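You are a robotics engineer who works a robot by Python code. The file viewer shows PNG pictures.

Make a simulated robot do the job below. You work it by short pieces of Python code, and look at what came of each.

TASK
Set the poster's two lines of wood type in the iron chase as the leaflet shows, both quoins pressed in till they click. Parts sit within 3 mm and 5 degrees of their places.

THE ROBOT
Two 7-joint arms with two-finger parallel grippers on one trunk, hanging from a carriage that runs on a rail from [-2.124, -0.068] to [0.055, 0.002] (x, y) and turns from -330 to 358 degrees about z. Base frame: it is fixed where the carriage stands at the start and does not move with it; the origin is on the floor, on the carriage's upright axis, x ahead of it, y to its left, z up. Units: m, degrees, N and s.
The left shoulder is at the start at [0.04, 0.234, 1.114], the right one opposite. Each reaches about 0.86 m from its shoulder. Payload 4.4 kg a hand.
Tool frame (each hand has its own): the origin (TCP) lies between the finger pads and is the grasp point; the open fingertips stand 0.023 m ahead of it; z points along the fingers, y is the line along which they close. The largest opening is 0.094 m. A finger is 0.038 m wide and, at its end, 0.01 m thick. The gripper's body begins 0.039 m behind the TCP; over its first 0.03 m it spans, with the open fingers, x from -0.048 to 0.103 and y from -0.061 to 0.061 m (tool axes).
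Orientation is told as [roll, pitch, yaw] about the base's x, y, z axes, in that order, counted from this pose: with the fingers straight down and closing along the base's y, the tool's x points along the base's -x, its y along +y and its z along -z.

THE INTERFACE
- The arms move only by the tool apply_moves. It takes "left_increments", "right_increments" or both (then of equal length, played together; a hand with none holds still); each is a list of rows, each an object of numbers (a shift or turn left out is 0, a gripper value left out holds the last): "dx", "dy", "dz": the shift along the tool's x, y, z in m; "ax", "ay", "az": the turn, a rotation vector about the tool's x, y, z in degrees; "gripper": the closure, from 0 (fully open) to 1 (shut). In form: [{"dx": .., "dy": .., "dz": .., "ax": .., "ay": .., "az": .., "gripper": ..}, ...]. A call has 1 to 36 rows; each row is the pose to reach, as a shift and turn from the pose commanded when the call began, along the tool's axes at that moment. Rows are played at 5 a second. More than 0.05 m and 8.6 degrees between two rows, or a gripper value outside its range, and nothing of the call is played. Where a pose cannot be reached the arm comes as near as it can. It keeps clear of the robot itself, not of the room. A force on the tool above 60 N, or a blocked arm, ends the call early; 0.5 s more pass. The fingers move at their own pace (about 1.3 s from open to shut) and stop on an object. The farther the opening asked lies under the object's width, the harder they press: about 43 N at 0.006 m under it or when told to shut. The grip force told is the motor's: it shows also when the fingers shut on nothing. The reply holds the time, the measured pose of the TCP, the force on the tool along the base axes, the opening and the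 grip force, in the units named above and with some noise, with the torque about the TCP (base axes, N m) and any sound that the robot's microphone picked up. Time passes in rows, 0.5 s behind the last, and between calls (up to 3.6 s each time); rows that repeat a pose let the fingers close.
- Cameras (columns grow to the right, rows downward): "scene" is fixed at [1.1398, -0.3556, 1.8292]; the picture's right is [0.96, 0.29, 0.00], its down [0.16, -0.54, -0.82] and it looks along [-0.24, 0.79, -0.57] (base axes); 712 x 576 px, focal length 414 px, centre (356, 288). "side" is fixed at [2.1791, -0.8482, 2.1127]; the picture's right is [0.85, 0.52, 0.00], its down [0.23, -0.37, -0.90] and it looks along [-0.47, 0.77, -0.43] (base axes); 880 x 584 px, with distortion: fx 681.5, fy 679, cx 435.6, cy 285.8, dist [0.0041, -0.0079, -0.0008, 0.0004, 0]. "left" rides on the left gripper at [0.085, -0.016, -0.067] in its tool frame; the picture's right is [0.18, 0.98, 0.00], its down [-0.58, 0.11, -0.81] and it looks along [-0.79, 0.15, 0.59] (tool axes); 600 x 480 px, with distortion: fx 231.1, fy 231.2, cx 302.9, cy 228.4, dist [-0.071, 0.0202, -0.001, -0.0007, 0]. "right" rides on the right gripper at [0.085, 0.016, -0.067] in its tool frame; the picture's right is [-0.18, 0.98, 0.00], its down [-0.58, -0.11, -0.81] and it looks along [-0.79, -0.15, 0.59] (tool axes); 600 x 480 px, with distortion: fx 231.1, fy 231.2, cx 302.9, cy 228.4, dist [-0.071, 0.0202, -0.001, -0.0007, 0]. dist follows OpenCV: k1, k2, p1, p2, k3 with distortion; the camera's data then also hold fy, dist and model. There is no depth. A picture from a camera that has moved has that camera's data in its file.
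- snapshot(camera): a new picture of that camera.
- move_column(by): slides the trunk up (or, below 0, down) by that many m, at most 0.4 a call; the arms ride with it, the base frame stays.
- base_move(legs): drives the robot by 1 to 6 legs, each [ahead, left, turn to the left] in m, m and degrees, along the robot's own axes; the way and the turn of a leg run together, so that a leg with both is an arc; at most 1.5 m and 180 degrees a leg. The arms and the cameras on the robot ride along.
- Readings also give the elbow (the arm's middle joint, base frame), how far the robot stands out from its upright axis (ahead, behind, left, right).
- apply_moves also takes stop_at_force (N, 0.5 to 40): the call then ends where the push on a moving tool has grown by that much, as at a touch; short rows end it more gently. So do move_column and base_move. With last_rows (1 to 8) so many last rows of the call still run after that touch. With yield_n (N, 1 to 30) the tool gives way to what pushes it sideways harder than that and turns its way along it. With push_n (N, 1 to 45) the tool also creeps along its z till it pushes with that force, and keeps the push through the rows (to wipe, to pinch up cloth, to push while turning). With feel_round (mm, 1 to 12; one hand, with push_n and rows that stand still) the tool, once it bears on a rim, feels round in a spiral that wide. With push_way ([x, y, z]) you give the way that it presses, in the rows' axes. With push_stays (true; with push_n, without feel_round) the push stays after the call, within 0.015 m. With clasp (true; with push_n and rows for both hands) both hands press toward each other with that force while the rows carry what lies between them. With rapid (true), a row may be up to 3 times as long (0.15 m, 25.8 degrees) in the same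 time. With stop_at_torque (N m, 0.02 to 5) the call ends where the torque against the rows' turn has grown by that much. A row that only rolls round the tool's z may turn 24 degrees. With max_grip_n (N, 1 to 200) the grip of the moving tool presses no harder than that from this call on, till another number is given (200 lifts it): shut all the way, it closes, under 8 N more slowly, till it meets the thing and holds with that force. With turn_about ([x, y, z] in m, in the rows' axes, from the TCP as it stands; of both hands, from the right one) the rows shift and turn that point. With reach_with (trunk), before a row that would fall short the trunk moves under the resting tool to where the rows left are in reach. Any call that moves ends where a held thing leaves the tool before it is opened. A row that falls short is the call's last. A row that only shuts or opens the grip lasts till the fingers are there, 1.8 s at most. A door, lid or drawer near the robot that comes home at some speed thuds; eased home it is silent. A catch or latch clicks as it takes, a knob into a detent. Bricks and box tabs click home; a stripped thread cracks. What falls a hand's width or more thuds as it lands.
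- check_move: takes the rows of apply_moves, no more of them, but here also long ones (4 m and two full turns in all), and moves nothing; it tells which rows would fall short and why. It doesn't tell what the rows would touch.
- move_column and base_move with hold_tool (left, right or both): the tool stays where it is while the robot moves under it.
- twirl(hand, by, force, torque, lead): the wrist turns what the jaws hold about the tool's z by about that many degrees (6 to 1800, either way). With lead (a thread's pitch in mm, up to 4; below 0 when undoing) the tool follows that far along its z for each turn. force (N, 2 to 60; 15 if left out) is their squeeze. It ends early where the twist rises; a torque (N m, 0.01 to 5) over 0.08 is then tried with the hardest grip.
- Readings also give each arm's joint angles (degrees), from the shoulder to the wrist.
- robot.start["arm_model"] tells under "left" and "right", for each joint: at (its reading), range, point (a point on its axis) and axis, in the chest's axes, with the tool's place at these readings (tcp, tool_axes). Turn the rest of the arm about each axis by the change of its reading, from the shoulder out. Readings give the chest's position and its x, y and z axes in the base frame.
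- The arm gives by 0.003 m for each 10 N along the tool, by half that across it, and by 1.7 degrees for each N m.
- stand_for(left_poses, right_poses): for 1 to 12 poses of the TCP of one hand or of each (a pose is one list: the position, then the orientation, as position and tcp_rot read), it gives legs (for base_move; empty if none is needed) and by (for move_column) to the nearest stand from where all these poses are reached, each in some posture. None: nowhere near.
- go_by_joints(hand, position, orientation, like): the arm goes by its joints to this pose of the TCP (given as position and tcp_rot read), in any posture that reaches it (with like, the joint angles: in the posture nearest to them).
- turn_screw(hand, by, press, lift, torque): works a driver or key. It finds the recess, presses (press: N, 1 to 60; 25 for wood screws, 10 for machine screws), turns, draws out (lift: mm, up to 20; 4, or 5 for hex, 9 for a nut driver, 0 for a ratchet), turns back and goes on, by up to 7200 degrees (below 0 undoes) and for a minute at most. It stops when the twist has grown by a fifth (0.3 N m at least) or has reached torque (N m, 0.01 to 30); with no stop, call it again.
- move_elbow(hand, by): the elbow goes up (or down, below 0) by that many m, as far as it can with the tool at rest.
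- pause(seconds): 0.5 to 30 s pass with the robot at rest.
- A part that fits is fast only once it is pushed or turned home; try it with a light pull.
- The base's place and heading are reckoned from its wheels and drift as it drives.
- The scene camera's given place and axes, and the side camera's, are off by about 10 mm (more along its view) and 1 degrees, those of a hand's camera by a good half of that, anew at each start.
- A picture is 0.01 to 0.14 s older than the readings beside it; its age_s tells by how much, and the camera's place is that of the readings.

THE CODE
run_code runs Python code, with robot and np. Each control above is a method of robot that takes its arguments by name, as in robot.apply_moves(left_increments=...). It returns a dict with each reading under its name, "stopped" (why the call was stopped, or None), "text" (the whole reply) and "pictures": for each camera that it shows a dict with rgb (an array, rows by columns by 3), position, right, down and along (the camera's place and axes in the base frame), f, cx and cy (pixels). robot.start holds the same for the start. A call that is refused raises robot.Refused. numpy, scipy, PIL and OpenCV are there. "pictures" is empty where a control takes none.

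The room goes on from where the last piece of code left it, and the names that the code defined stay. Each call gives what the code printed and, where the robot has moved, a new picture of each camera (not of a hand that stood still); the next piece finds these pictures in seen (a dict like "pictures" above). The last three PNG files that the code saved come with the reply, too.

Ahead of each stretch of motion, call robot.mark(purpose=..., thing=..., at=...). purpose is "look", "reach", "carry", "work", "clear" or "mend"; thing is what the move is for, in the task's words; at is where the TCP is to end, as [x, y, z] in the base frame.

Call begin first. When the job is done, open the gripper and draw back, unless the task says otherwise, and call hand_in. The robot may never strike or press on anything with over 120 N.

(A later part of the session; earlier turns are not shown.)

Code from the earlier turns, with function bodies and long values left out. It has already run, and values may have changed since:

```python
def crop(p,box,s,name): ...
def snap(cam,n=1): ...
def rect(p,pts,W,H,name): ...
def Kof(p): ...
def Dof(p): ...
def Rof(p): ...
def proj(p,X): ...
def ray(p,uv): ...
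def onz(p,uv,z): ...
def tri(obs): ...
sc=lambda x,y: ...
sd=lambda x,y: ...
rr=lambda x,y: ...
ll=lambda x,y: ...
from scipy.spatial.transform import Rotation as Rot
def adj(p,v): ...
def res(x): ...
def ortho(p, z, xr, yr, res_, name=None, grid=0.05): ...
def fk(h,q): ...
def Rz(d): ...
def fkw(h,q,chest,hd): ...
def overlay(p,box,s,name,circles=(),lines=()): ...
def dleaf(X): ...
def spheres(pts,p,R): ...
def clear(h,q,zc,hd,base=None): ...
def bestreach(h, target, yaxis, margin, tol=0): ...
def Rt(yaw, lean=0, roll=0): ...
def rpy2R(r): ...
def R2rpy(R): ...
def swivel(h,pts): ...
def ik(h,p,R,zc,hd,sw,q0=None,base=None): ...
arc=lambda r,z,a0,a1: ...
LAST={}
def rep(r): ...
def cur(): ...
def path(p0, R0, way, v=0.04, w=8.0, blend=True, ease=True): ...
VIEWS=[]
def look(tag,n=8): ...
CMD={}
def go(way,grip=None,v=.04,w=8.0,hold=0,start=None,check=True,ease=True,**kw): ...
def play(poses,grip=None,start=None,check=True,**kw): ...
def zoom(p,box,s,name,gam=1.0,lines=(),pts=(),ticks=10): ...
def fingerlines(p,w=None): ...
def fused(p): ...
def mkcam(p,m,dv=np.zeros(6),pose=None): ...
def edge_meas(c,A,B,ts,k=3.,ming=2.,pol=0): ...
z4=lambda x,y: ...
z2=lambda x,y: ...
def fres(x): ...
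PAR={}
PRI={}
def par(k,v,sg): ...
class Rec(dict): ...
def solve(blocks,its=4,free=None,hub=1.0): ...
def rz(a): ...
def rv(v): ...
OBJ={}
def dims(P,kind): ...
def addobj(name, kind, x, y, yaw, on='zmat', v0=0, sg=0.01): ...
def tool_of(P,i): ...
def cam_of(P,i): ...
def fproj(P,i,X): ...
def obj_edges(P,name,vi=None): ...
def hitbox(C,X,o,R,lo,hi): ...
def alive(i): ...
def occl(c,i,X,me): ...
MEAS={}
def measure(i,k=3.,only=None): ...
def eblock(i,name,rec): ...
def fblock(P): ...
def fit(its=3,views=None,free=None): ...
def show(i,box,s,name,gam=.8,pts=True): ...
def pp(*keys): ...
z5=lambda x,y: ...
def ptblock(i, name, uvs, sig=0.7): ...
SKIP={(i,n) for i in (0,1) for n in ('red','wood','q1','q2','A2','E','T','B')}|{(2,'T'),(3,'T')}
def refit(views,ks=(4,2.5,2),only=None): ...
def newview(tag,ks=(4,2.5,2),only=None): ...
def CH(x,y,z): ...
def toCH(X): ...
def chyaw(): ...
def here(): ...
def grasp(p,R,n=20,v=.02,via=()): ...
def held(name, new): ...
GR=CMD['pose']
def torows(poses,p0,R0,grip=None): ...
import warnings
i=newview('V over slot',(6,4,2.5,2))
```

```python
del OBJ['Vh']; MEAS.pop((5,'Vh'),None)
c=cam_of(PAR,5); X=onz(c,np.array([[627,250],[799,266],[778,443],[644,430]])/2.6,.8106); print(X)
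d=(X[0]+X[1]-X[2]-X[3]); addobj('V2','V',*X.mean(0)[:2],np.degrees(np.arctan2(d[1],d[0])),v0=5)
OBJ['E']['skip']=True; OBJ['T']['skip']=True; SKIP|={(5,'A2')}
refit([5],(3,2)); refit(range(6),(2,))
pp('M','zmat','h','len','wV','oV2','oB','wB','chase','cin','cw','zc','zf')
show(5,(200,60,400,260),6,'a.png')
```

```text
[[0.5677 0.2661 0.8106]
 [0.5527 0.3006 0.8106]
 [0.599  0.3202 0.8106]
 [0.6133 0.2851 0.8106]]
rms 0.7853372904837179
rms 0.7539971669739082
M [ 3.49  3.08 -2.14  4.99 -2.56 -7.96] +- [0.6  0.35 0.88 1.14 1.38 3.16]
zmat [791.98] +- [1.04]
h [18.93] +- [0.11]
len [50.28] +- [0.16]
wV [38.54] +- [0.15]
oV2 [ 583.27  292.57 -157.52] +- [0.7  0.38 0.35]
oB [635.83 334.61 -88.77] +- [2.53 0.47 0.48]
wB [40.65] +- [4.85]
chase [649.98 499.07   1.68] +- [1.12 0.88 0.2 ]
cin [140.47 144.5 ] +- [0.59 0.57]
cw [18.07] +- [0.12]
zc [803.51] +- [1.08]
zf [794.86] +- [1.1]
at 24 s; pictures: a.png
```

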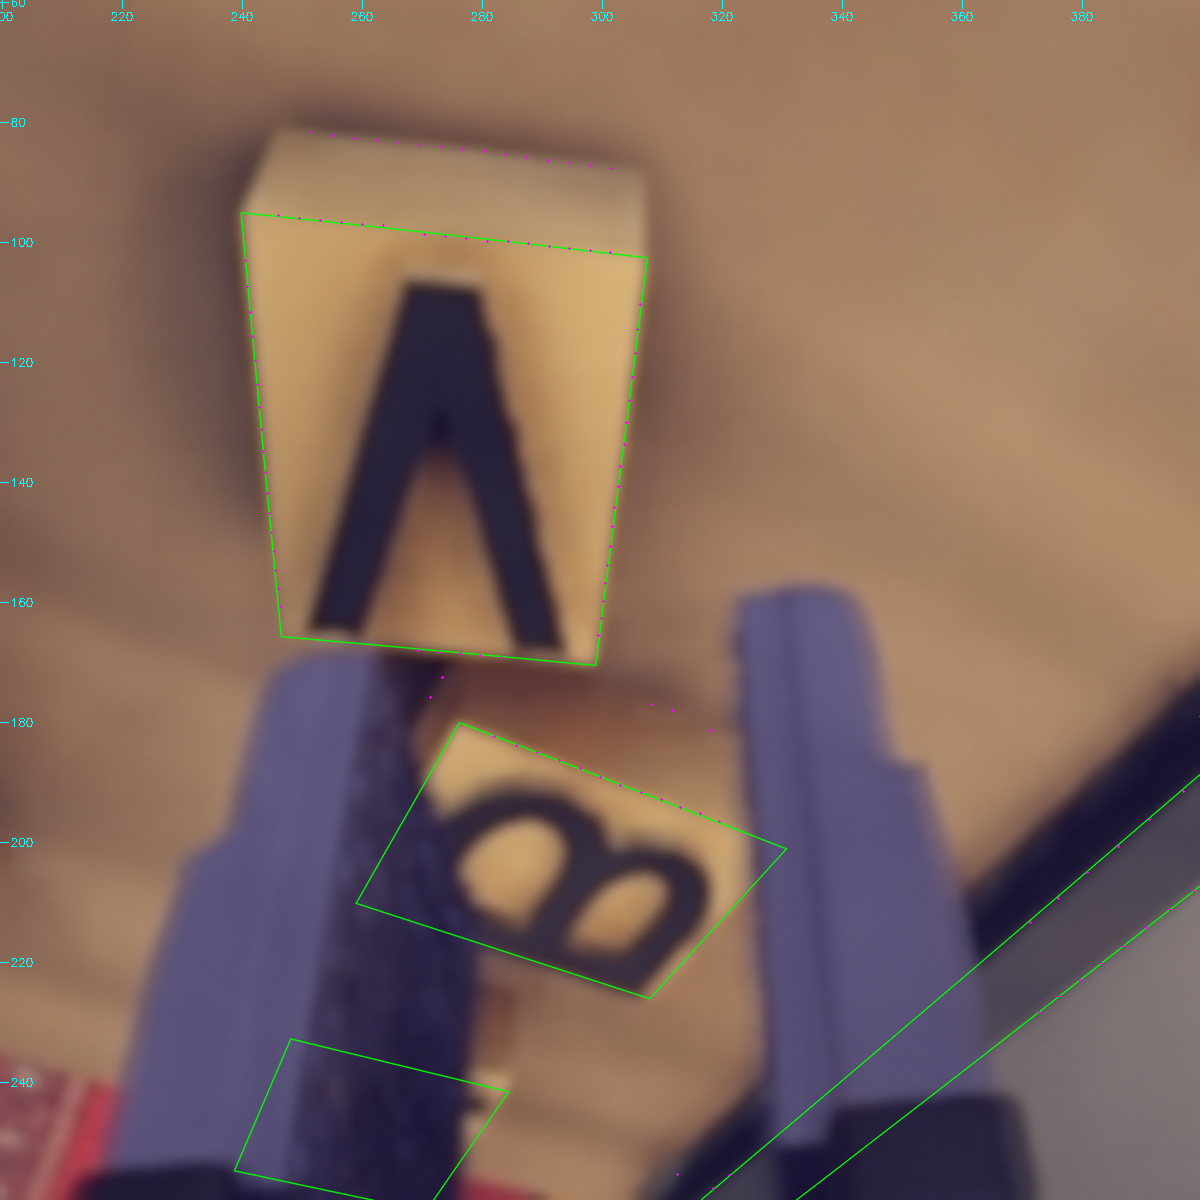

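```python
robot.mark(purpose='mend',thing='wood type V',at=[.5833,.2926,.8185])
st=here(); pg=np.array([.5833,.2926,.8185]); Rg=Rt(22.5)
poses=path(*st,[(pg+[0,0,.035],Rg),(pg,Rg)],v=.014,w=5); k=len(poses); poses+=[poses[-1]]*2
play(poses,[.050]*(k+1)+[0.],st,max_grip_n=200); GR=CMD['pose']
i=newview('V gripped',(3,2)); GR=here(); pp('oV2','zmat'); show(i,(200,100,400,280),5,'a.png')
held('V2','Vh')
robot.mark(purpose='carry',thing='wood type V',at=list(map(float,CH(-.0445,-.014,.822))))
go([(pg+[0,0,.018],Rg)],v=.02)
i=newview('V lifted',(4,2)); pp('gVh'); print(OBJ['Vh']['rel']()); show(i,(200,100,400,280),5,'b.png')
```

```text
t 27.0 stopped: None
   position: [0.5839, 0.2938, 0.8172] | tcp_rot: [0.0, 0.0, 22.3] | contact_force: [-0.3, 0.7, 0.5] | mean force: [0.04, 0.37, 0.17] | wrist_torque: [0.01, 0.02, 0.0] | gripper_width: 0.0367 | finger_force: 43.2 | joint angles: [67.2, 117.1, -113.3, 118.8, 76.3, -47.1, 88.3] | elbow: [0.6378, 0.0651, 1.2085] | right joints allow a turn about the tool's z of: [90.0, -260.0] | robot x, y, heading: [0.0493, 0.0043, 105.7] | chest position: [0.0515, 0.001, 1.1627]
   rows 10 meas-cmd mm [ 0.6  1.2 -1.3] deg [ 0.   0.  -0.2]
rms 0.7591142648322218
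view 6 tool [0.5834 0.2929 0.8181] [-0.065   0.0482 22.36  ]
oV2 [ 583.4   292.67 -157.38] +- [0.66 0.34 0.3 ]
zmat [791.53] +- [0.99]
t 27.9 stopped: None
   position: [0.5835, 0.2922, 0.8365] | tcp_rot: [0.0, 0.0, 22.3] | contact_force: [0.4, 0.1, -0.7] | wrist_torque: [0.01, 0.04, 0.0] | gripper_width: 0.0367 | finger_force: 42.2 | joint angles: [66.5, 119.2, -110.0, 120.4, 78.2, -49.4, 87.0] | elbow: [0.6338, 0.0567, 1.2168] | right joints allow a turn about the tool's z of: [90.0, -260.0] | robot x, y, heading: [0.0493, 0.0043, 105.7] | chest position: [0.0516, 0.001, 1.1627]
   rows 3 meas-cmd mm [ 0.2 -0.4  0. ] deg [ 0.   0.  -0.2]
rms 0.7451500558037853
view 7 tool [0.5832 0.2925 0.837 ] [-0.0079  0.0874 22.3563]
gVh [ 0.07 -0.16  0.06 -1.07  9.82  4.05] +- [0.53 0.28 0.62 5.88 6.42 9.61]
(array([ 0.0002, -0.0004,  0.0076]), array([[ 1.    , -0.0004, -0.009 ],
       [-0.0004, -1.    , -0.0022],
       [-0.009 ,  0.0022, -1.    ]]))
at 28 s; pictures: scene, right, side, a.png, b.png
```

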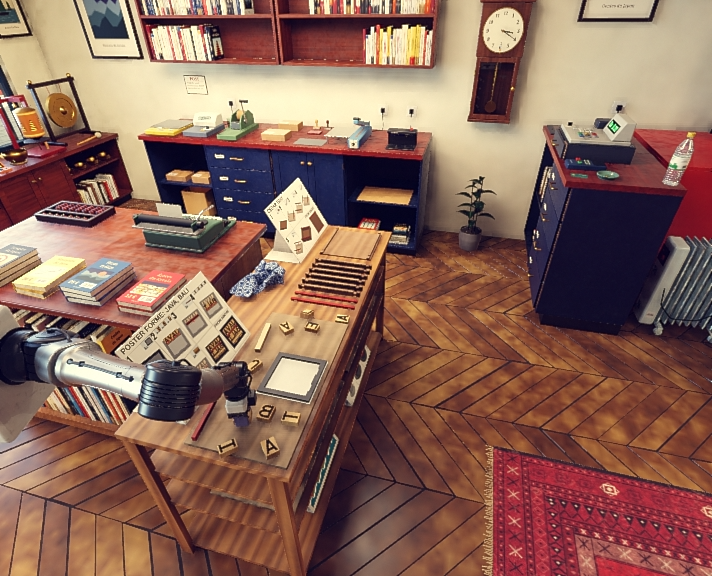

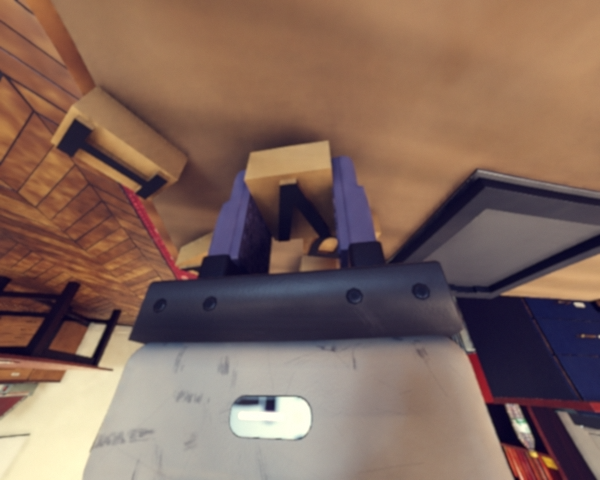

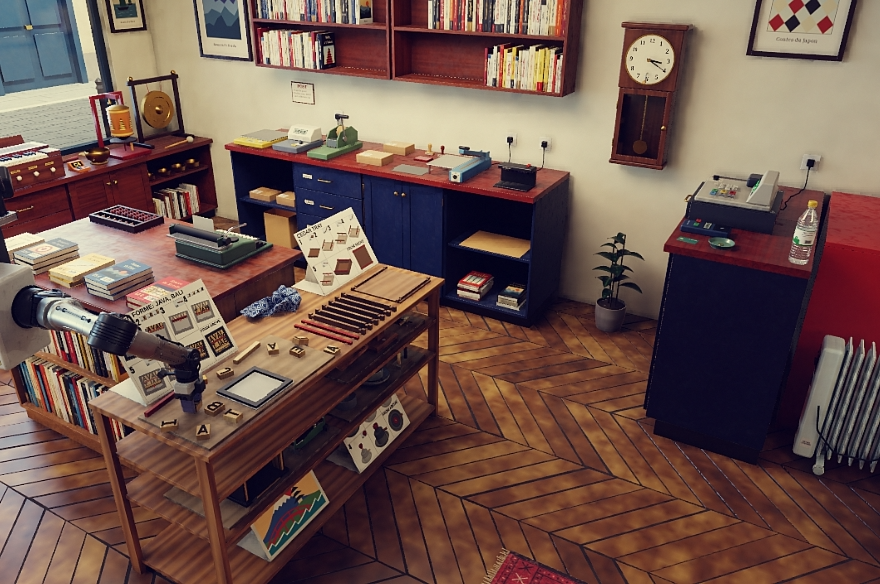

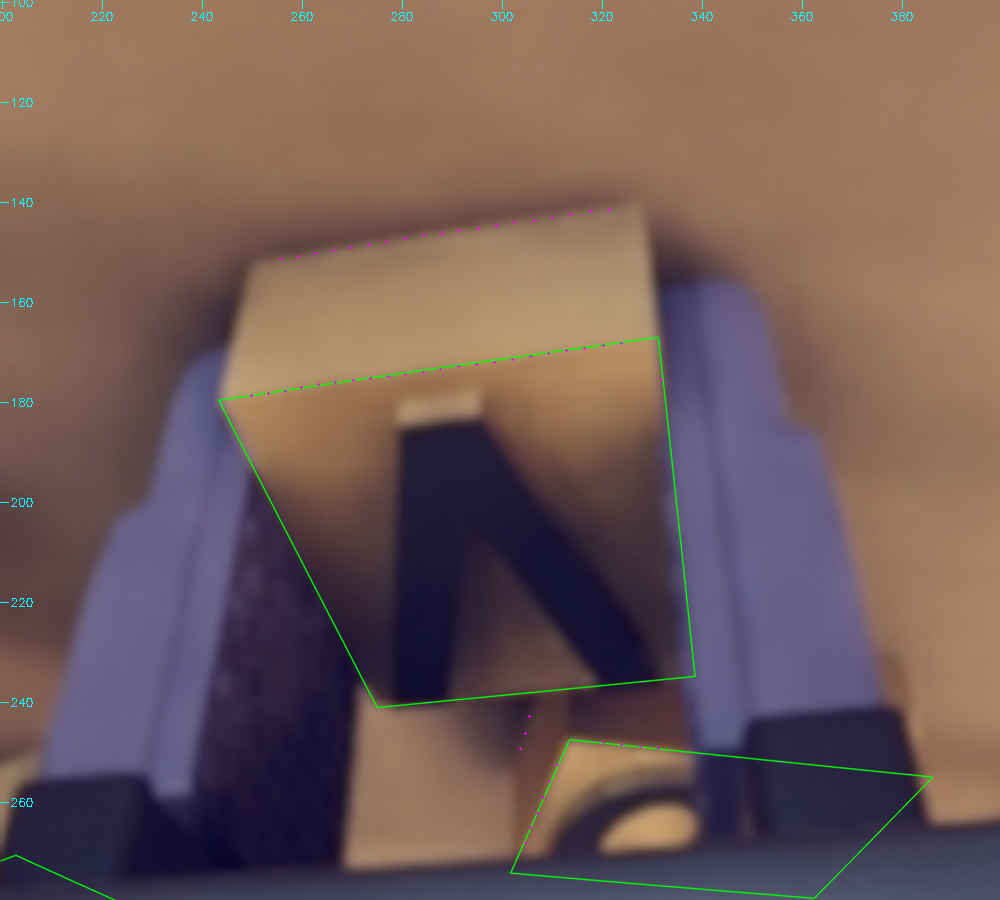

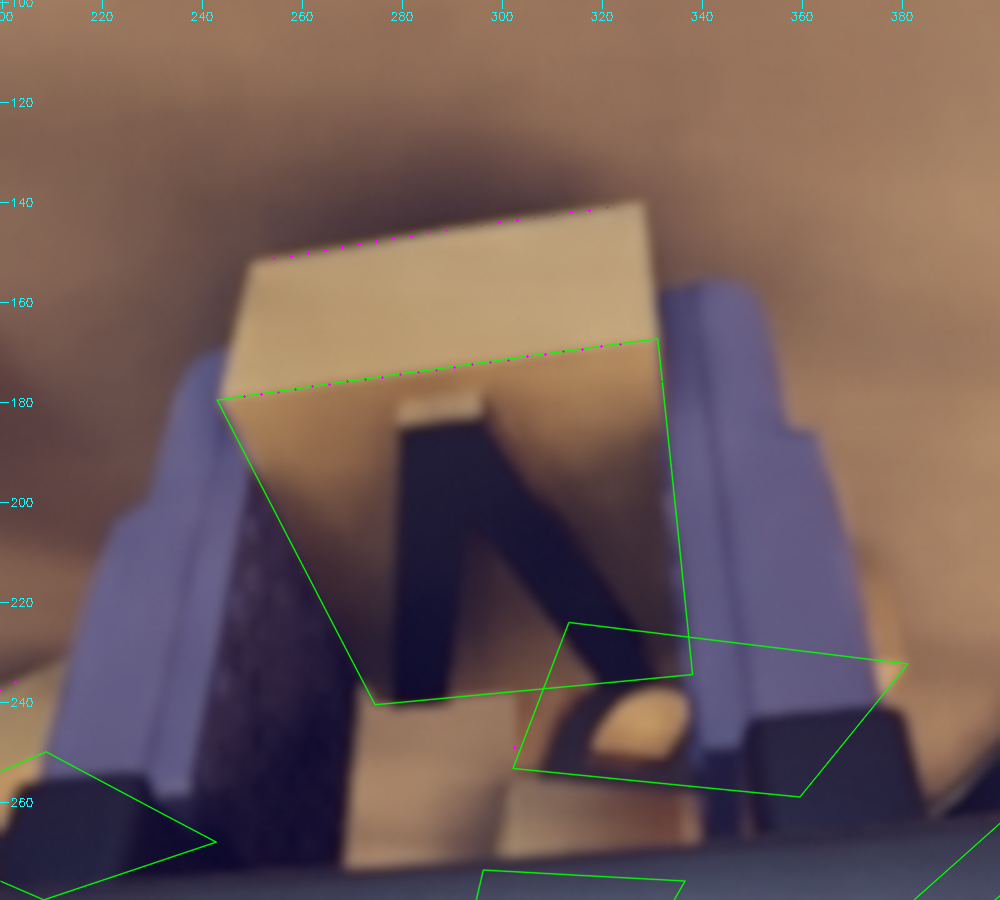

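```python
go([([.583,.305,.852],Rt(32)),([.602,.46,.86],Rt(160)),(CH(-.038,-.014,.86),Rt(180+chyaw()))],v=.03,w=8.0)
i=newview('V over slot',(6,4,2.5,2))
pp('M','zmat','h','len','wV','wJ','gVh','chase','cin','cw','zc','zf','oJ','oq1','oq2','dq')
show(i,(0,0,600,300),2.6,'a.png'); zoom(VIEWS[i],(0,150,600,480),2.6,'b.png',.8,ticks=0)
```

```text
t 32.8 stopped: None
   position: [0.6132, 0.4877, 0.8597] | tcp_rot: [0.0, 0.1, -178.5] | contact_force: [0.9, -0.9, -0.9] | wrist_torque: [-0.01, -0.04, 0.01] | gripper_width: 0.0367 | finger_force: 43.0 | joint angles: [63.3, 96.8, -90.4, 91.3, 92.6, -63.0, -81.9] | elbow: [0.6306, 0.195, 1.1709] | right joints allow a turn about the tool's z of: [250.0, -90.0] | robot x, y, heading: [0.0493, 0.0043, 105.7] | chest position: [0.0515, 0.0011, 1.1632]
   rows 22 meas-cmd mm [ 0.9  3.5 -0.3] deg [ 0.  -0.1 -0.2]
rms 0.8083545546243331
view 8 tool [0.6131 0.4866 0.8587] [  -0.0429    0.0549 -178.4347]
M [ 3.42  2.97 -2.14  3.26 -2.57 -7.66] +- [0.36 0.33 0.59 0.76 0.87 2.73]
zmat [791.37] +- [0.64]
h [19.29] +- [0.08]
len [50.28] +- [0.12]
wV [38.53] +- [0.12]
wJ [30.52] +- [0.16]
gVh [-0.08 -0.13  0.01 -1.79  1.82  4.81] +- [0.41 0.26 0.57 5.82 3.98 8.85]
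chase [649.92 499.31   1.61] +- [0.53 0.48 0.16]
cin [140.47 145.26] +- [0.38 0.35]
cw [17.89] +- [0.07]
zc [803.93] +- [0.63]
zf [795.1] +- [0.63]
oJ [506.75 501.63  72.51] +- [0.54 0.49 0.39]
oq1 [440.15 416.57   2.76] +- [0.59 0.79 1.41]
oq2 [478.43 436.28  62.98] +- [0.49 0.55 0.79]
dq [12.57 29.15 18.68] +- [0.21 0.54 0.28]
at 33 s; pictures: scene, right, side, a.png, b.png
```

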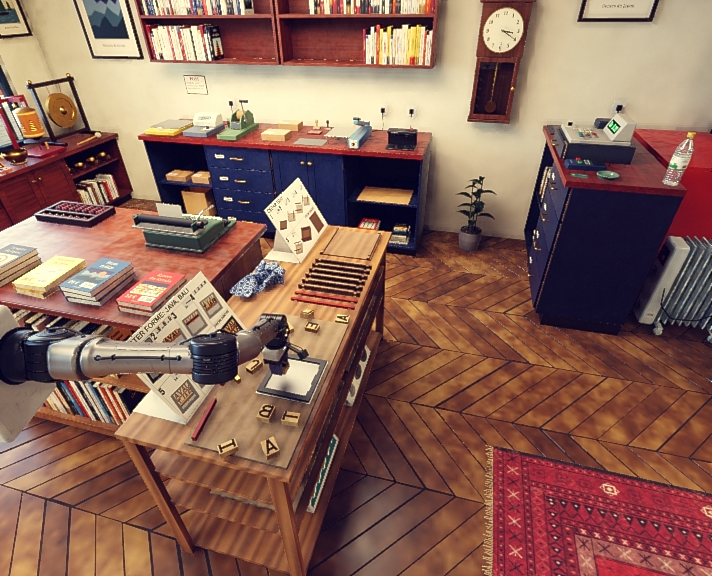

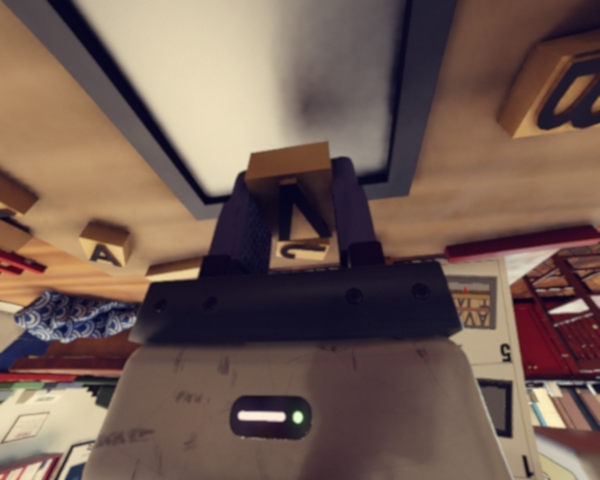

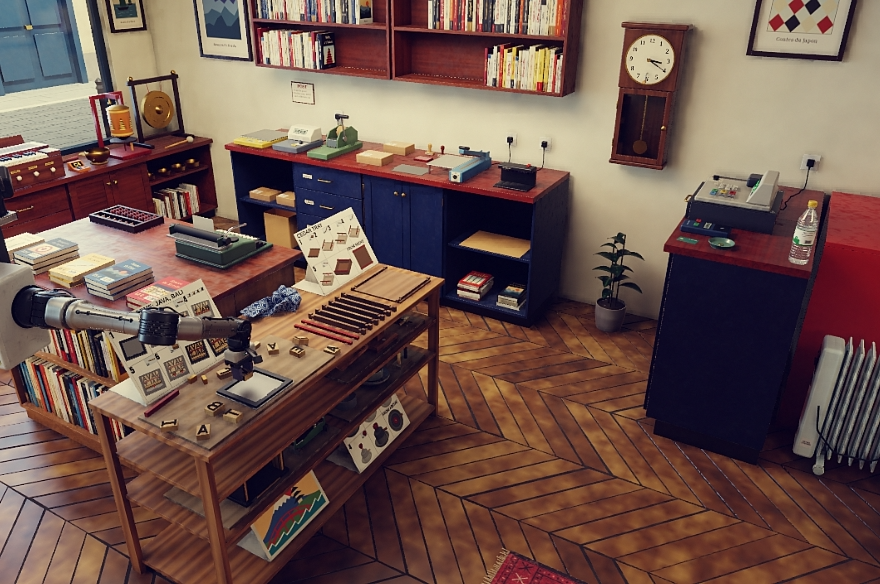

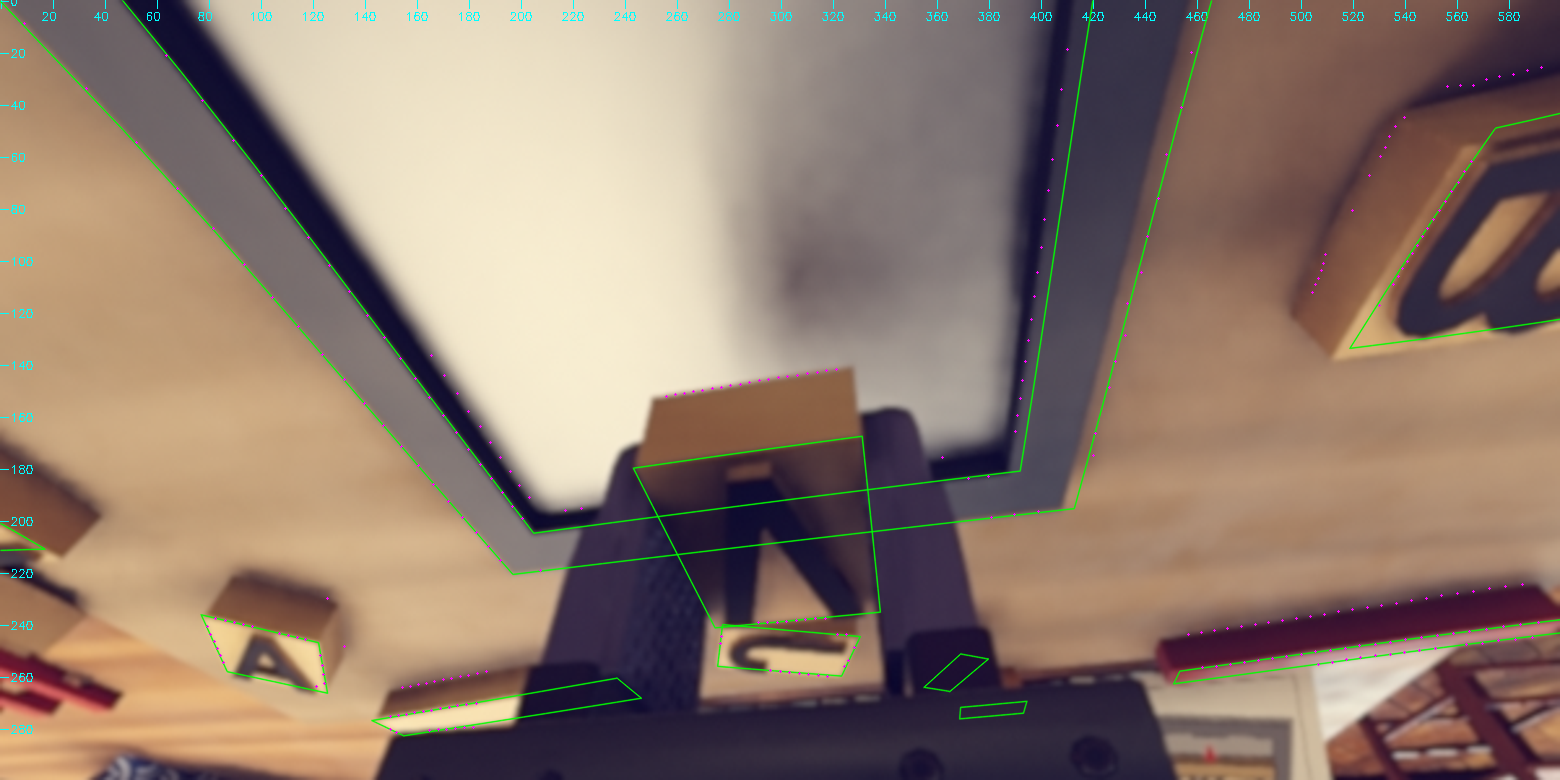

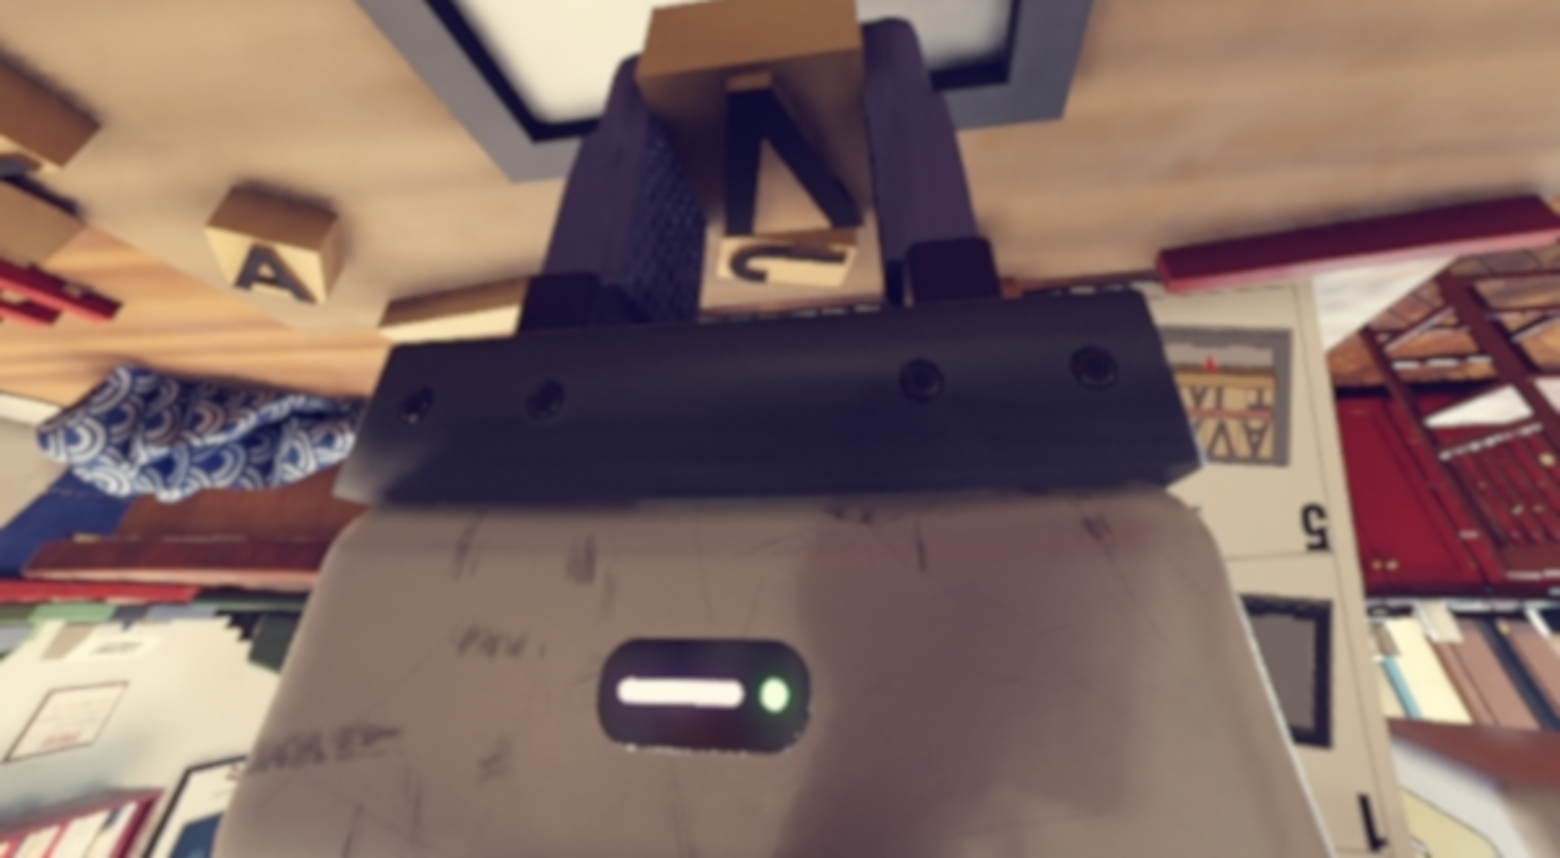

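```python
def measure(i,k=3.,only=None):
    c=cam_of(PAR,i)
    for name in alive(i)+['chase']:
        if only and name not in only: continue
        MEAS.pop((i,name),None)
        if (i,name) in SKIP or (name!='chase' and OBJ[name].get('skip')): continue
        E=obj_edges(PAR,name,i); rec=[]
        for j,(A,B) in enumerate(E):
            if (i,name,j) in SKIP: continue
            mid=(A+B)/2; v=mid-c['position']
            if name!='chase' and i>1 and np.linalg.norm(v)>.30: continue
            if min((A-c['position'])@c['along'],(B-c['position'])@c['along'])<.02 or v@c['along']/np.linalg.norm(v)<.5: continue
            up=np.array([0,0,1.]) if name=='chase' else OBJ[name]['frame'](PAR,i)[1][:,2]
            out=np.cross(B-A,up); out/=np.linalg.norm(out)
            if name=='chase' and 4<=j<20: out=-out
            face=-(v@out)/np.linalg.norm(v)
            ends=proj(c,[A,B]); Lp=np.linalg.norm(ends[1]-ends[0]); dirn=(ends[1]-ends[0])/Lp; nrm=np.array([-dirn[1],dirn[0]])
            hh=(PAR['zc'][0]-PAR['zf'][0]) if name=='chase' else dims(PAR,OBJ[name]['kind'])[2]
            sep=abs((proj(c,mid-up*hh)[0]-proj(c,mid)[0])@nrm)
            low=j>=(12 if name=='chase' else 4)
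            if low and (face<0 or sep<4): continue
            if not low and face>0 and 0.7<sep<4: continue
            if Lp<9: continue
            pol=0; so=np.sign((proj(c,mid+out*.001)[0]-proj(c,mid)[0])@nrm)
            if name=='chase': pol=so*(-1 if (face>0 and not low and sep>=4) else 1)
            n=int(np.clip(Lp/4,3,24)); e=min(.35,3.5/Lp+.04); ts=np.linspace(e,1-e,n)
            X=A+(B-A)*ts[:,None]; ok=~occl(c,i,X,name)
            if name!='chase' and low:
                ch=PAR['chase']; hx,hy=PAR['cin']/2; w=PAR['cw'][0]
                for lo,hi in (([-hx-w,-hy-w],[-hx+.001,hy+w]),([hx-.001,-hy-w],[hx+w,hy+w]),([-hx-w,-hy-w],[hx+w,-hy+.001]),([-hx-w,hy-.001],[hx+w,hy+w])):
                    ok&=~hitbox(c['position'],X,np.array([ch[0],ch[1],0]),rz(ch[2]),lo+[.7],hi+[PAR['zc'][0]+.001])
            if not ok.any(): continue
            ms=edge_meas(c,A,B,ts[ok],k=min(k,max(1.5,round(sep*2)/4)) if (face>0 and not pol) else k,ming=2.5,pol=pol)
            for t,uv,nn,g in ms:
                if name!='chase' and len(OBJ[name]['kind'])==1 and OBJ[name]['kind']!='q' and not low:
                    col=[c['rgb'][int(np.clip(round(uv[1]-so*nn[1]*q),0,479)),int(np.clip(round(uv[0]-so*nn[0]*q),0,599))] for q in (2,3)]
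                    if min(x[0]-x[2] for x in col)<30: continue
                rec.append((j,t,*uv,*nn,min(1,4/len(ms))*(.25 if low else 1)))
        if rec: MEAS[(i,name)]=np.array(rec)
VS=[.0012]*3+[.002]*3
for i in range(len(VIEWS)): PRI['v%d'%i]=(np.zeros(6),np.array(VS))
def cam_of(P,i):
    if 'v%d'%i not in PAR: par('v%d'%i,np.zeros(6),VS)
    return mkcam(VIEWS[i],P['M'],pose=tool_of(P,i))
for k_ in [k for k in MEAS if k[0]==8]: del MEAS[k_]
refit([8],(10,5,3),only=['chase']); refit(range(9),(3,2))
pp(*[k for k in PAR])
show(8,(0,0,600,300),2.6,'a.png')
```

```text
rms 0.7371526187845653
rms 0.7957447861574386
M [  3.91   2.74  -2.24   4.85  -3.64 -12.02] +- [0.46 0.37 0.63 1.02 1.14 3.15]
F [ 18.28  23.13 -27.84   0.42 -16.14 -16.57 -15.97 -15.87] +- [0.24 0.51 0.58 0.22 0.79 0.78 0.79 0.77]
zmat [791.42] +- [0.8]
h [19.2] +- [0.11]
len [50.34] +- [0.16]
wA [38.6] +- [0.22]
wV [38.55] +- [0.14]
wB [41.97] +- [0.28]
wI [30.69] +- [0.14]
wJ [30.42] +- [0.18]
wL [33.] +- [0.]
wT [39.76] +- [4.85]
wE [28.45] +- [1.39]
dred [ 11.48 143.74  15.32] +- [0.58 1.2  2.49]
dwood [ 18.34 144.77  17.33] +- [1.38 4.88 4.54]
dq [12.52 29.4  18.67] +- [0.22 0.55 0.34]
chase [649.16 500.46   1.88] +- [0.81 0.81 0.19]
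cin [140.8  145.25] +- [0.53 0.5 ]
cw [17.88] +- [0.08]
zc [803.08] +- [0.78]
zf [794.27] +- [0.8]
notch [35.99 17.01  3.97] +- [4.   4.   0.19]
oV [566.85 262.86 180.38] +- [0.59 0.49 0.27]
oI [586.23 197.28 226.22] +- [0.7  0.57 0.24]
oB [636.11 335.31 -88.25] +- [0.6  0.52 0.32]
oT [719.33 334.59   5.17] +- [1.32 2.55 1.34]
oA1 [700.07 231.28 -44.17] +- [0.84 0.65 0.4 ]
oJ [505.52 500.71  72.72] +- [0.79 0.79 0.42]
oA2 [529.95 714.68 145.78] +- [1.73 2.1  1.88]
oE [628.32 738.18  -5.57] +- [9.98 2.06 3.87]
ored [464.45 267.86   8.23] +- [0.93 1.11 0.31]
owood [467.07 644.99   9.87] +- [5.71 4.84 4.52]
oq1 [439.17 415.96   2.91] +- [0.8  0.94 1.4 ]
oq2 [477.39 435.42  63.27] +- [0.71 0.77 0.79]
s0 [ 0.05  1.   -0.04] +- [1.3  1.37 0.12]
s1 [-0.22  0.21  0.02] +- [0.76 0.81 0.08]
v0 [ 0.02  0.36 -0.06 -0.4  -0.81 -0.47] +- [1.07 1.08 0.89 1.34 1.74 1.85]
v1 [-0.12 -0.84  0.2   1.04  0.8  -1.59] +- [0.86 0.87 0.87 1.43 1.61 1.47]
v2 [-0.2   1.14  0.32 -0.32  0.26  0.75] +- [0.73 0.79 0.44 1.17 1.32 1.43]
v3 [-0.09  0.48 -0.54 -0.54  0.16 -0.48] +- [0.5  0.51 0.45 1.13 1.33 1.13]
v4 [ 0.03  0.3  -1.23 -0.96 -0.47  1.85] +- [0.49 0.49 0.46 1.02 1.23 1.18]
gVh [ 0.12 -0.12 -0.07 -1.36  2.05  0.03] +- [0.48 0.27 0.58 5.82 4.05 9.46]
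v5 [ 0.01 -0.48  0.63  0.45  0.97  0.44] +- [0.48 0.5  0.43 1.02 1.19 0.95]
oV2 [ 583.16  292.77 -157.23] +- [0.57 0.48 0.31]
v6 [-0.12 -0.19  0.49 -0.6  -1.08 -1.07] +- [0.48 0.47 0.49 0.89 1.5  1.  ]
v7 [ 0.21  0.52  0.09 -0.59  0.95 -0.19] +- [0.48 0.48 0.47 0.92 1.44 1.  ]
v8 [ 1.33 -1.15 -0.13 -0.62  0.12  1.13] +- [0.93 0.74 0.5  1.48 1.49 1.3 ]
at 33 s; pictures: a.png
```

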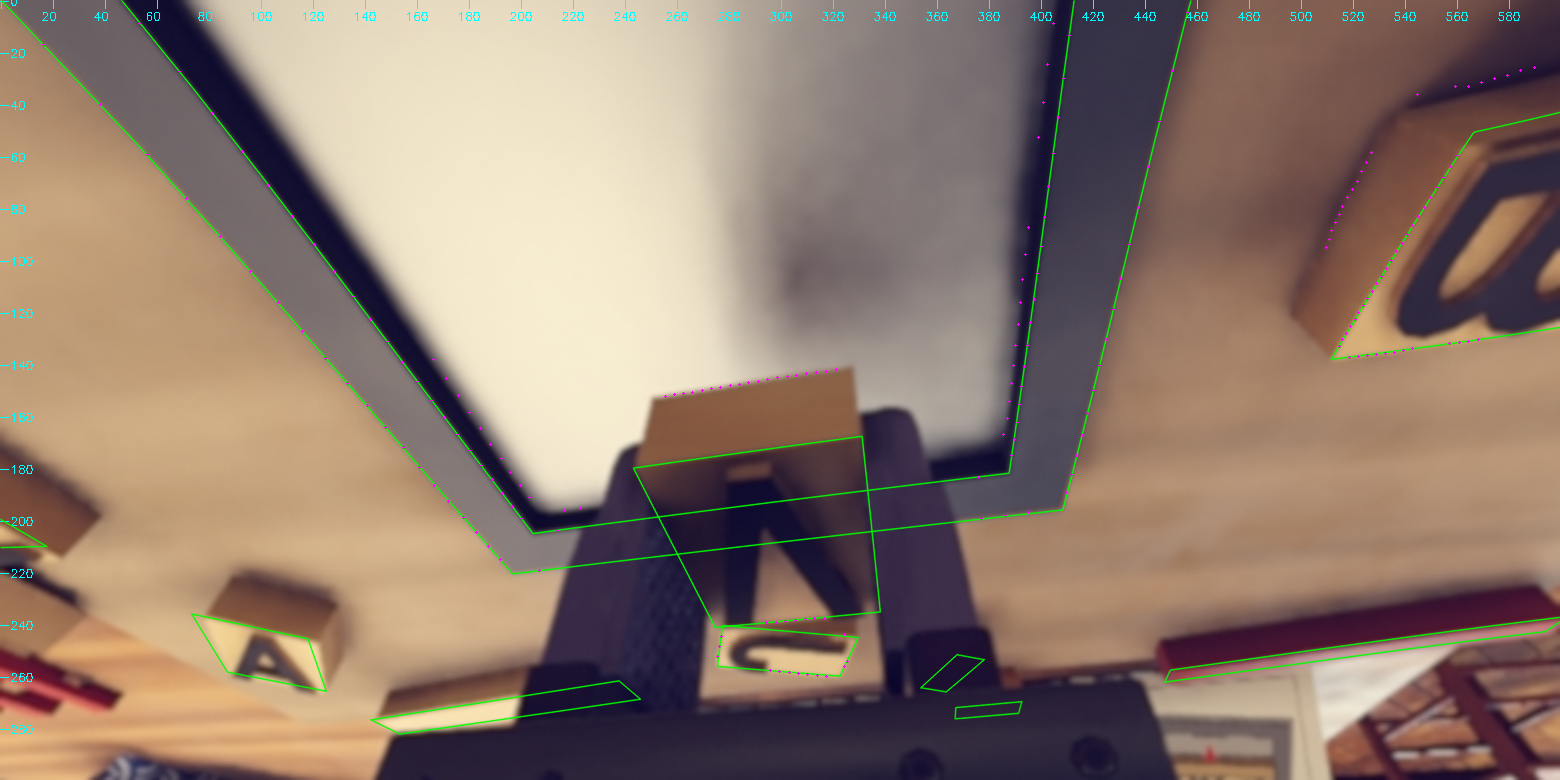

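```python
def toolfor(name,x,y,zbot,dyaw=0):
    # tool pose that puts the held part level at this place of the chase
    o,Rr=OBJ[name]['rel'](); Ro=Rz(chyaw()+dyaw); R=Ro@Rr.T
    return CH(x,y,zbot+dims(PAR,OBJ[name]['kind'])[2])-R@o,R
def where(name,i=None):
    o,R=OBJ[name]['frame'](PAR,i); e=Rot.from_matrix(Rz(-chyaw())@R).as_euler('xyz',degrees=True); l=toCH(o)
    print(name,'in chase mm',np.round(l[:2]*1000,2),'bottom over floor',round((l[2]-dims(PAR,OBJ[name]['kind'])[2]-PAR['zf'][0])*1000,2),'rpy',np.round(e,2))
where('Vh'); zf=PAR['zf'][0]
go([toolfor('Vh',-.0443,-.0133,zf+.014),toolfor('Vh',-.0443,-.0133,zf-.0012)],v=.005,start=here(),stop_at_force=3)
i=newview('V down',(5,3,2)); where('Vh'); pp('chase','cin','zf','zc','v%d'%i); show(i,(0,0,600,300),2.6,'a.png')
```

```text
Vh in chase mm [-34.87 -13.45] bottom over floor 39.04 rpy [-0.17 -0.15  0.03]
t 35.4 stopped: stopped in row 10 (right hand): the force on the tool changed by as much as was asked; the commanded pose now lies on the row's line, as far along as the tool got
   position: [0.6041, 0.4839, 0.8198] | tcp_rot: [-0.4, -0.1, -178.4] | contact_force: [0.3, -0.4, -0.3] | wrist_torque: [-0.02, -0.02, 0.01] | gripper_width: 0.0367 | finger_force: 43.1 | joint angles: [60.1, 94.1, -93.2, 90.4, 92.1, -56.6, -80.1] | elbow: [0.6276, 0.2087, 1.1602] | right joints allow a turn about the tool's z of: [250.0, -90.0] | robot x, y, heading: [0.0493, 0.0043, 105.7] | chest position: [0.0515, 0.001, 1.1631] | stopped in row 10 (right hand): the force on the tool changed by as much as was asked; the commanded pose now lies on the row's line, as far along as the tool got
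rms 0.8086414421103134
view 9 tool [0.6045 0.4842 0.8208] [  -0.3587   -0.0644 -178.4122]
Vh in chase mm [-44.55 -14.5 ] bottom over floor -0.01 rpy [ 0.2  -0.01 -0.01]
chase [648.86 500.52   1.93] +- [0.69 0.69 0.18]
cin [140.82 145.25] +- [0.49 0.44]
zf [794.21] +- [0.75]
zc [803.09] +- [0.74]
v9 [ 0.75 -0.18  0.22 -0.21  0.6   0.17] +- [0.74 0.62 0.47 1.08 1.44 1.3 ]
at 35 s; pictures: scene, right, side, a.png
```

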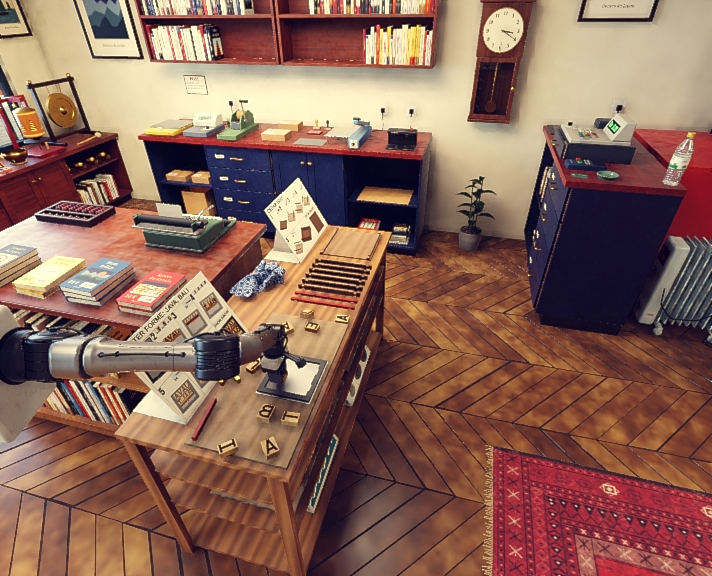

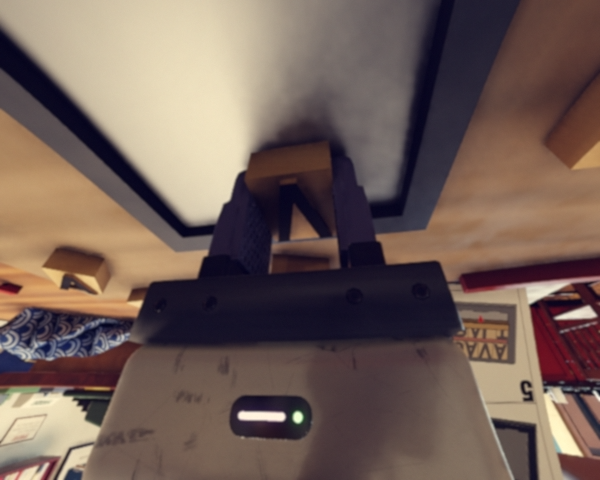

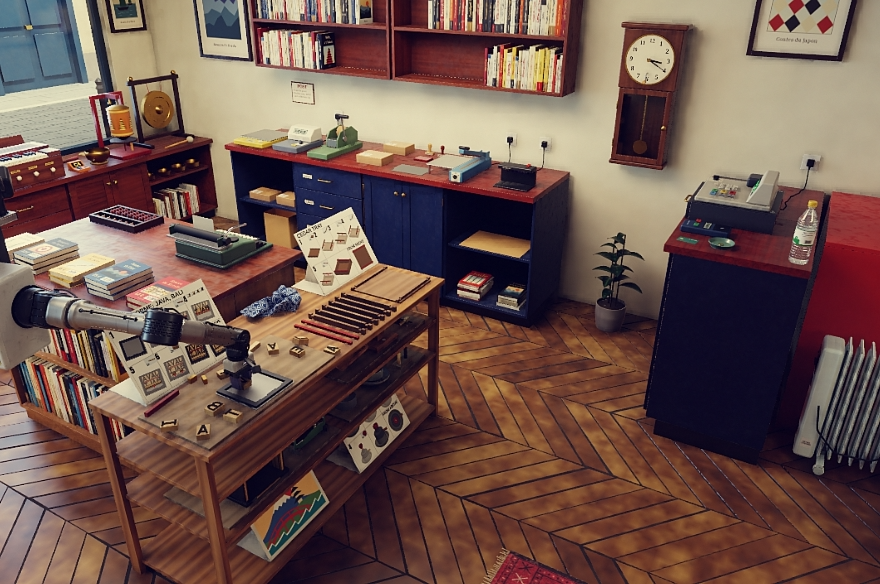

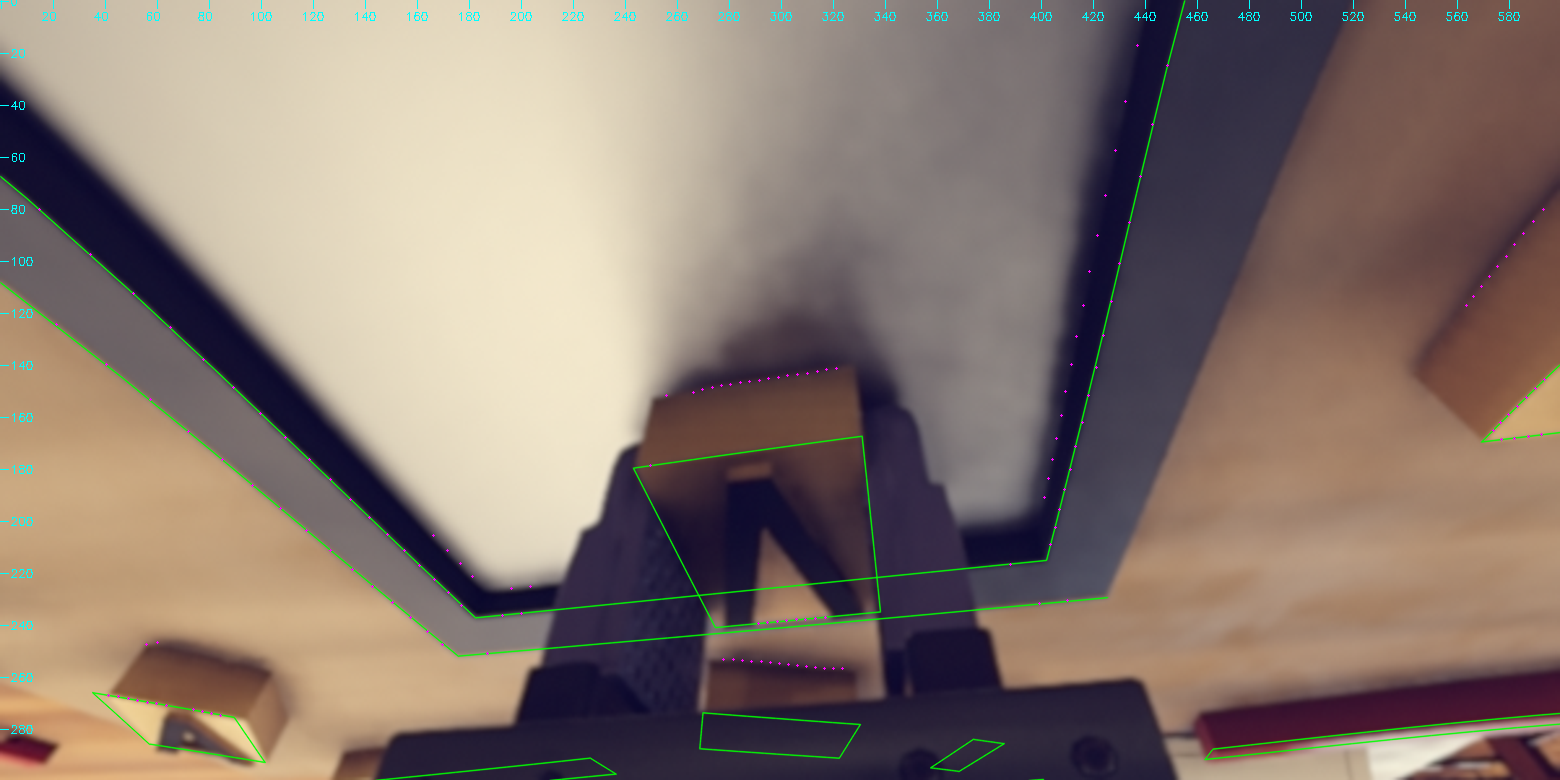

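```python
def placed(name,new,shift=(0,0,0)):
    o,R=OBJ[name]['frame'](PAR); i=len(VIEWS); OBJ[name]['v1']=i-1
    addobj(new,OBJ[name]['kind'],o[0]+shift[0],o[1]+shift[1],np.degrees(np.arctan2(R[1,0],R[0,0])),on='zf',v0=i,sg=.002)
def fl(p): return [float(x) for x in p]
def release(w,up=.03,shift=None,n=2):
    st=here(); p,R=st; poses=[]; g=[]
    if shift is not None: p=p+shift; poses+=[(p,R)]; g+=[None]
    poses+=[(p,R)]*n; g+=[w]*n
    ups=path(p,R,[(p+[0,0,up],R)],v=.02); poses+=ups; g+=[w]*len(ups)
    return play(poses,g,st)
robot.mark(purpose='clear',thing='wood type V',at=fl(here()[0]+[0,0,.035]))
release(.047,.035,shift=np.array([0,.0013,.0003])); placed('Vh','Vc',(0,.0013))
o=PAR['oA1']; pg=np.array([o[0],o[1],PAR['zmat'][0]+.023+.0103]); yg=np.degrees(o[2])+90
robot.mark(purpose='reach',thing='wood type A',at=fl(pg))
go([(CH(-.035,-.05,.868),Rt(165)),(pg+[-.008,.02,.04],Rt(yg+10)),(pg+[0,0,.024],Rt(yg))],grip=.062)
i=newview('A1 close',(6,3,2)); pp('oA1','wA','len','v%d'%i); show(i,(100,50,500,300),3.6,'a.png')
```

```text
t 37.7 stopped: None
   position: [0.6027, 0.4857, 0.8564] | tcp_rot: [-0.4, -0.1, -178.4] | contact_force: [-0.6, 0.1, 0.1] | wrist_torque: [-0.03, -0.03, 0.02] | gripper_width: 0.0467 | finger_force: 0.1 | joint angles: [61.7, 96.8, -89.6, 93.2, 91.8, -61.8, -79.7] | elbow: [0.6311, 0.196, 1.1711] | right joints allow a turn about the tool's z of: [250.0, -90.0] | robot x, y, heading: [0.0493, 0.0043, 105.7] | chest position: [0.0516, 0.001, 1.1632]
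   rows 7 meas-cmd mm [-1.8  0.2  0.3] deg [0.04 0.04 0.01]
t 42.0 stopped: None
   position: [0.698, 0.232, 0.8494] | tcp_rot: [0.0, -0.1, 46.0] | contact_force: [-0.6, -0.5, -0.3] | wrist_torque: [0.03, 0.01, 0.01] | gripper_width: 0.0615 | finger_force: 0.0 | joint angles: [57.8, 125.2, -110.9, 105.2, 99.8, -40.2, 31.7] | elbow: [0.6203, 0.0287, 1.2578] | right joints allow a turn about the tool's z of: [180.0, -200.0] | robot x, y, heading: [0.0493, 0.0043, 105.7] | chest position: [0.0516, 0.001, 1.1631]
   rows 19 meas-cmd mm [-2.   0.6  0.7] deg [ 0.07 -0.07  0.12]
rms 0.8145406743458508
view 10 tool [0.6986 0.2314 0.8493] [-0.064   0.0422 45.9226]
oA1 [700.16 231.45 -44.13] +- [0.69 0.57 0.3 ]
wA [38.48] +- [0.18]
len [50.36] +- [0.14]
v10 [ 0.14 -0.57 -0.39 -1.03  0.23 -1.46] +- [0.55 0.56 0.44 0.95 1.59 1.36]
at 42 s; pictures: scene, right, side, a.png
```

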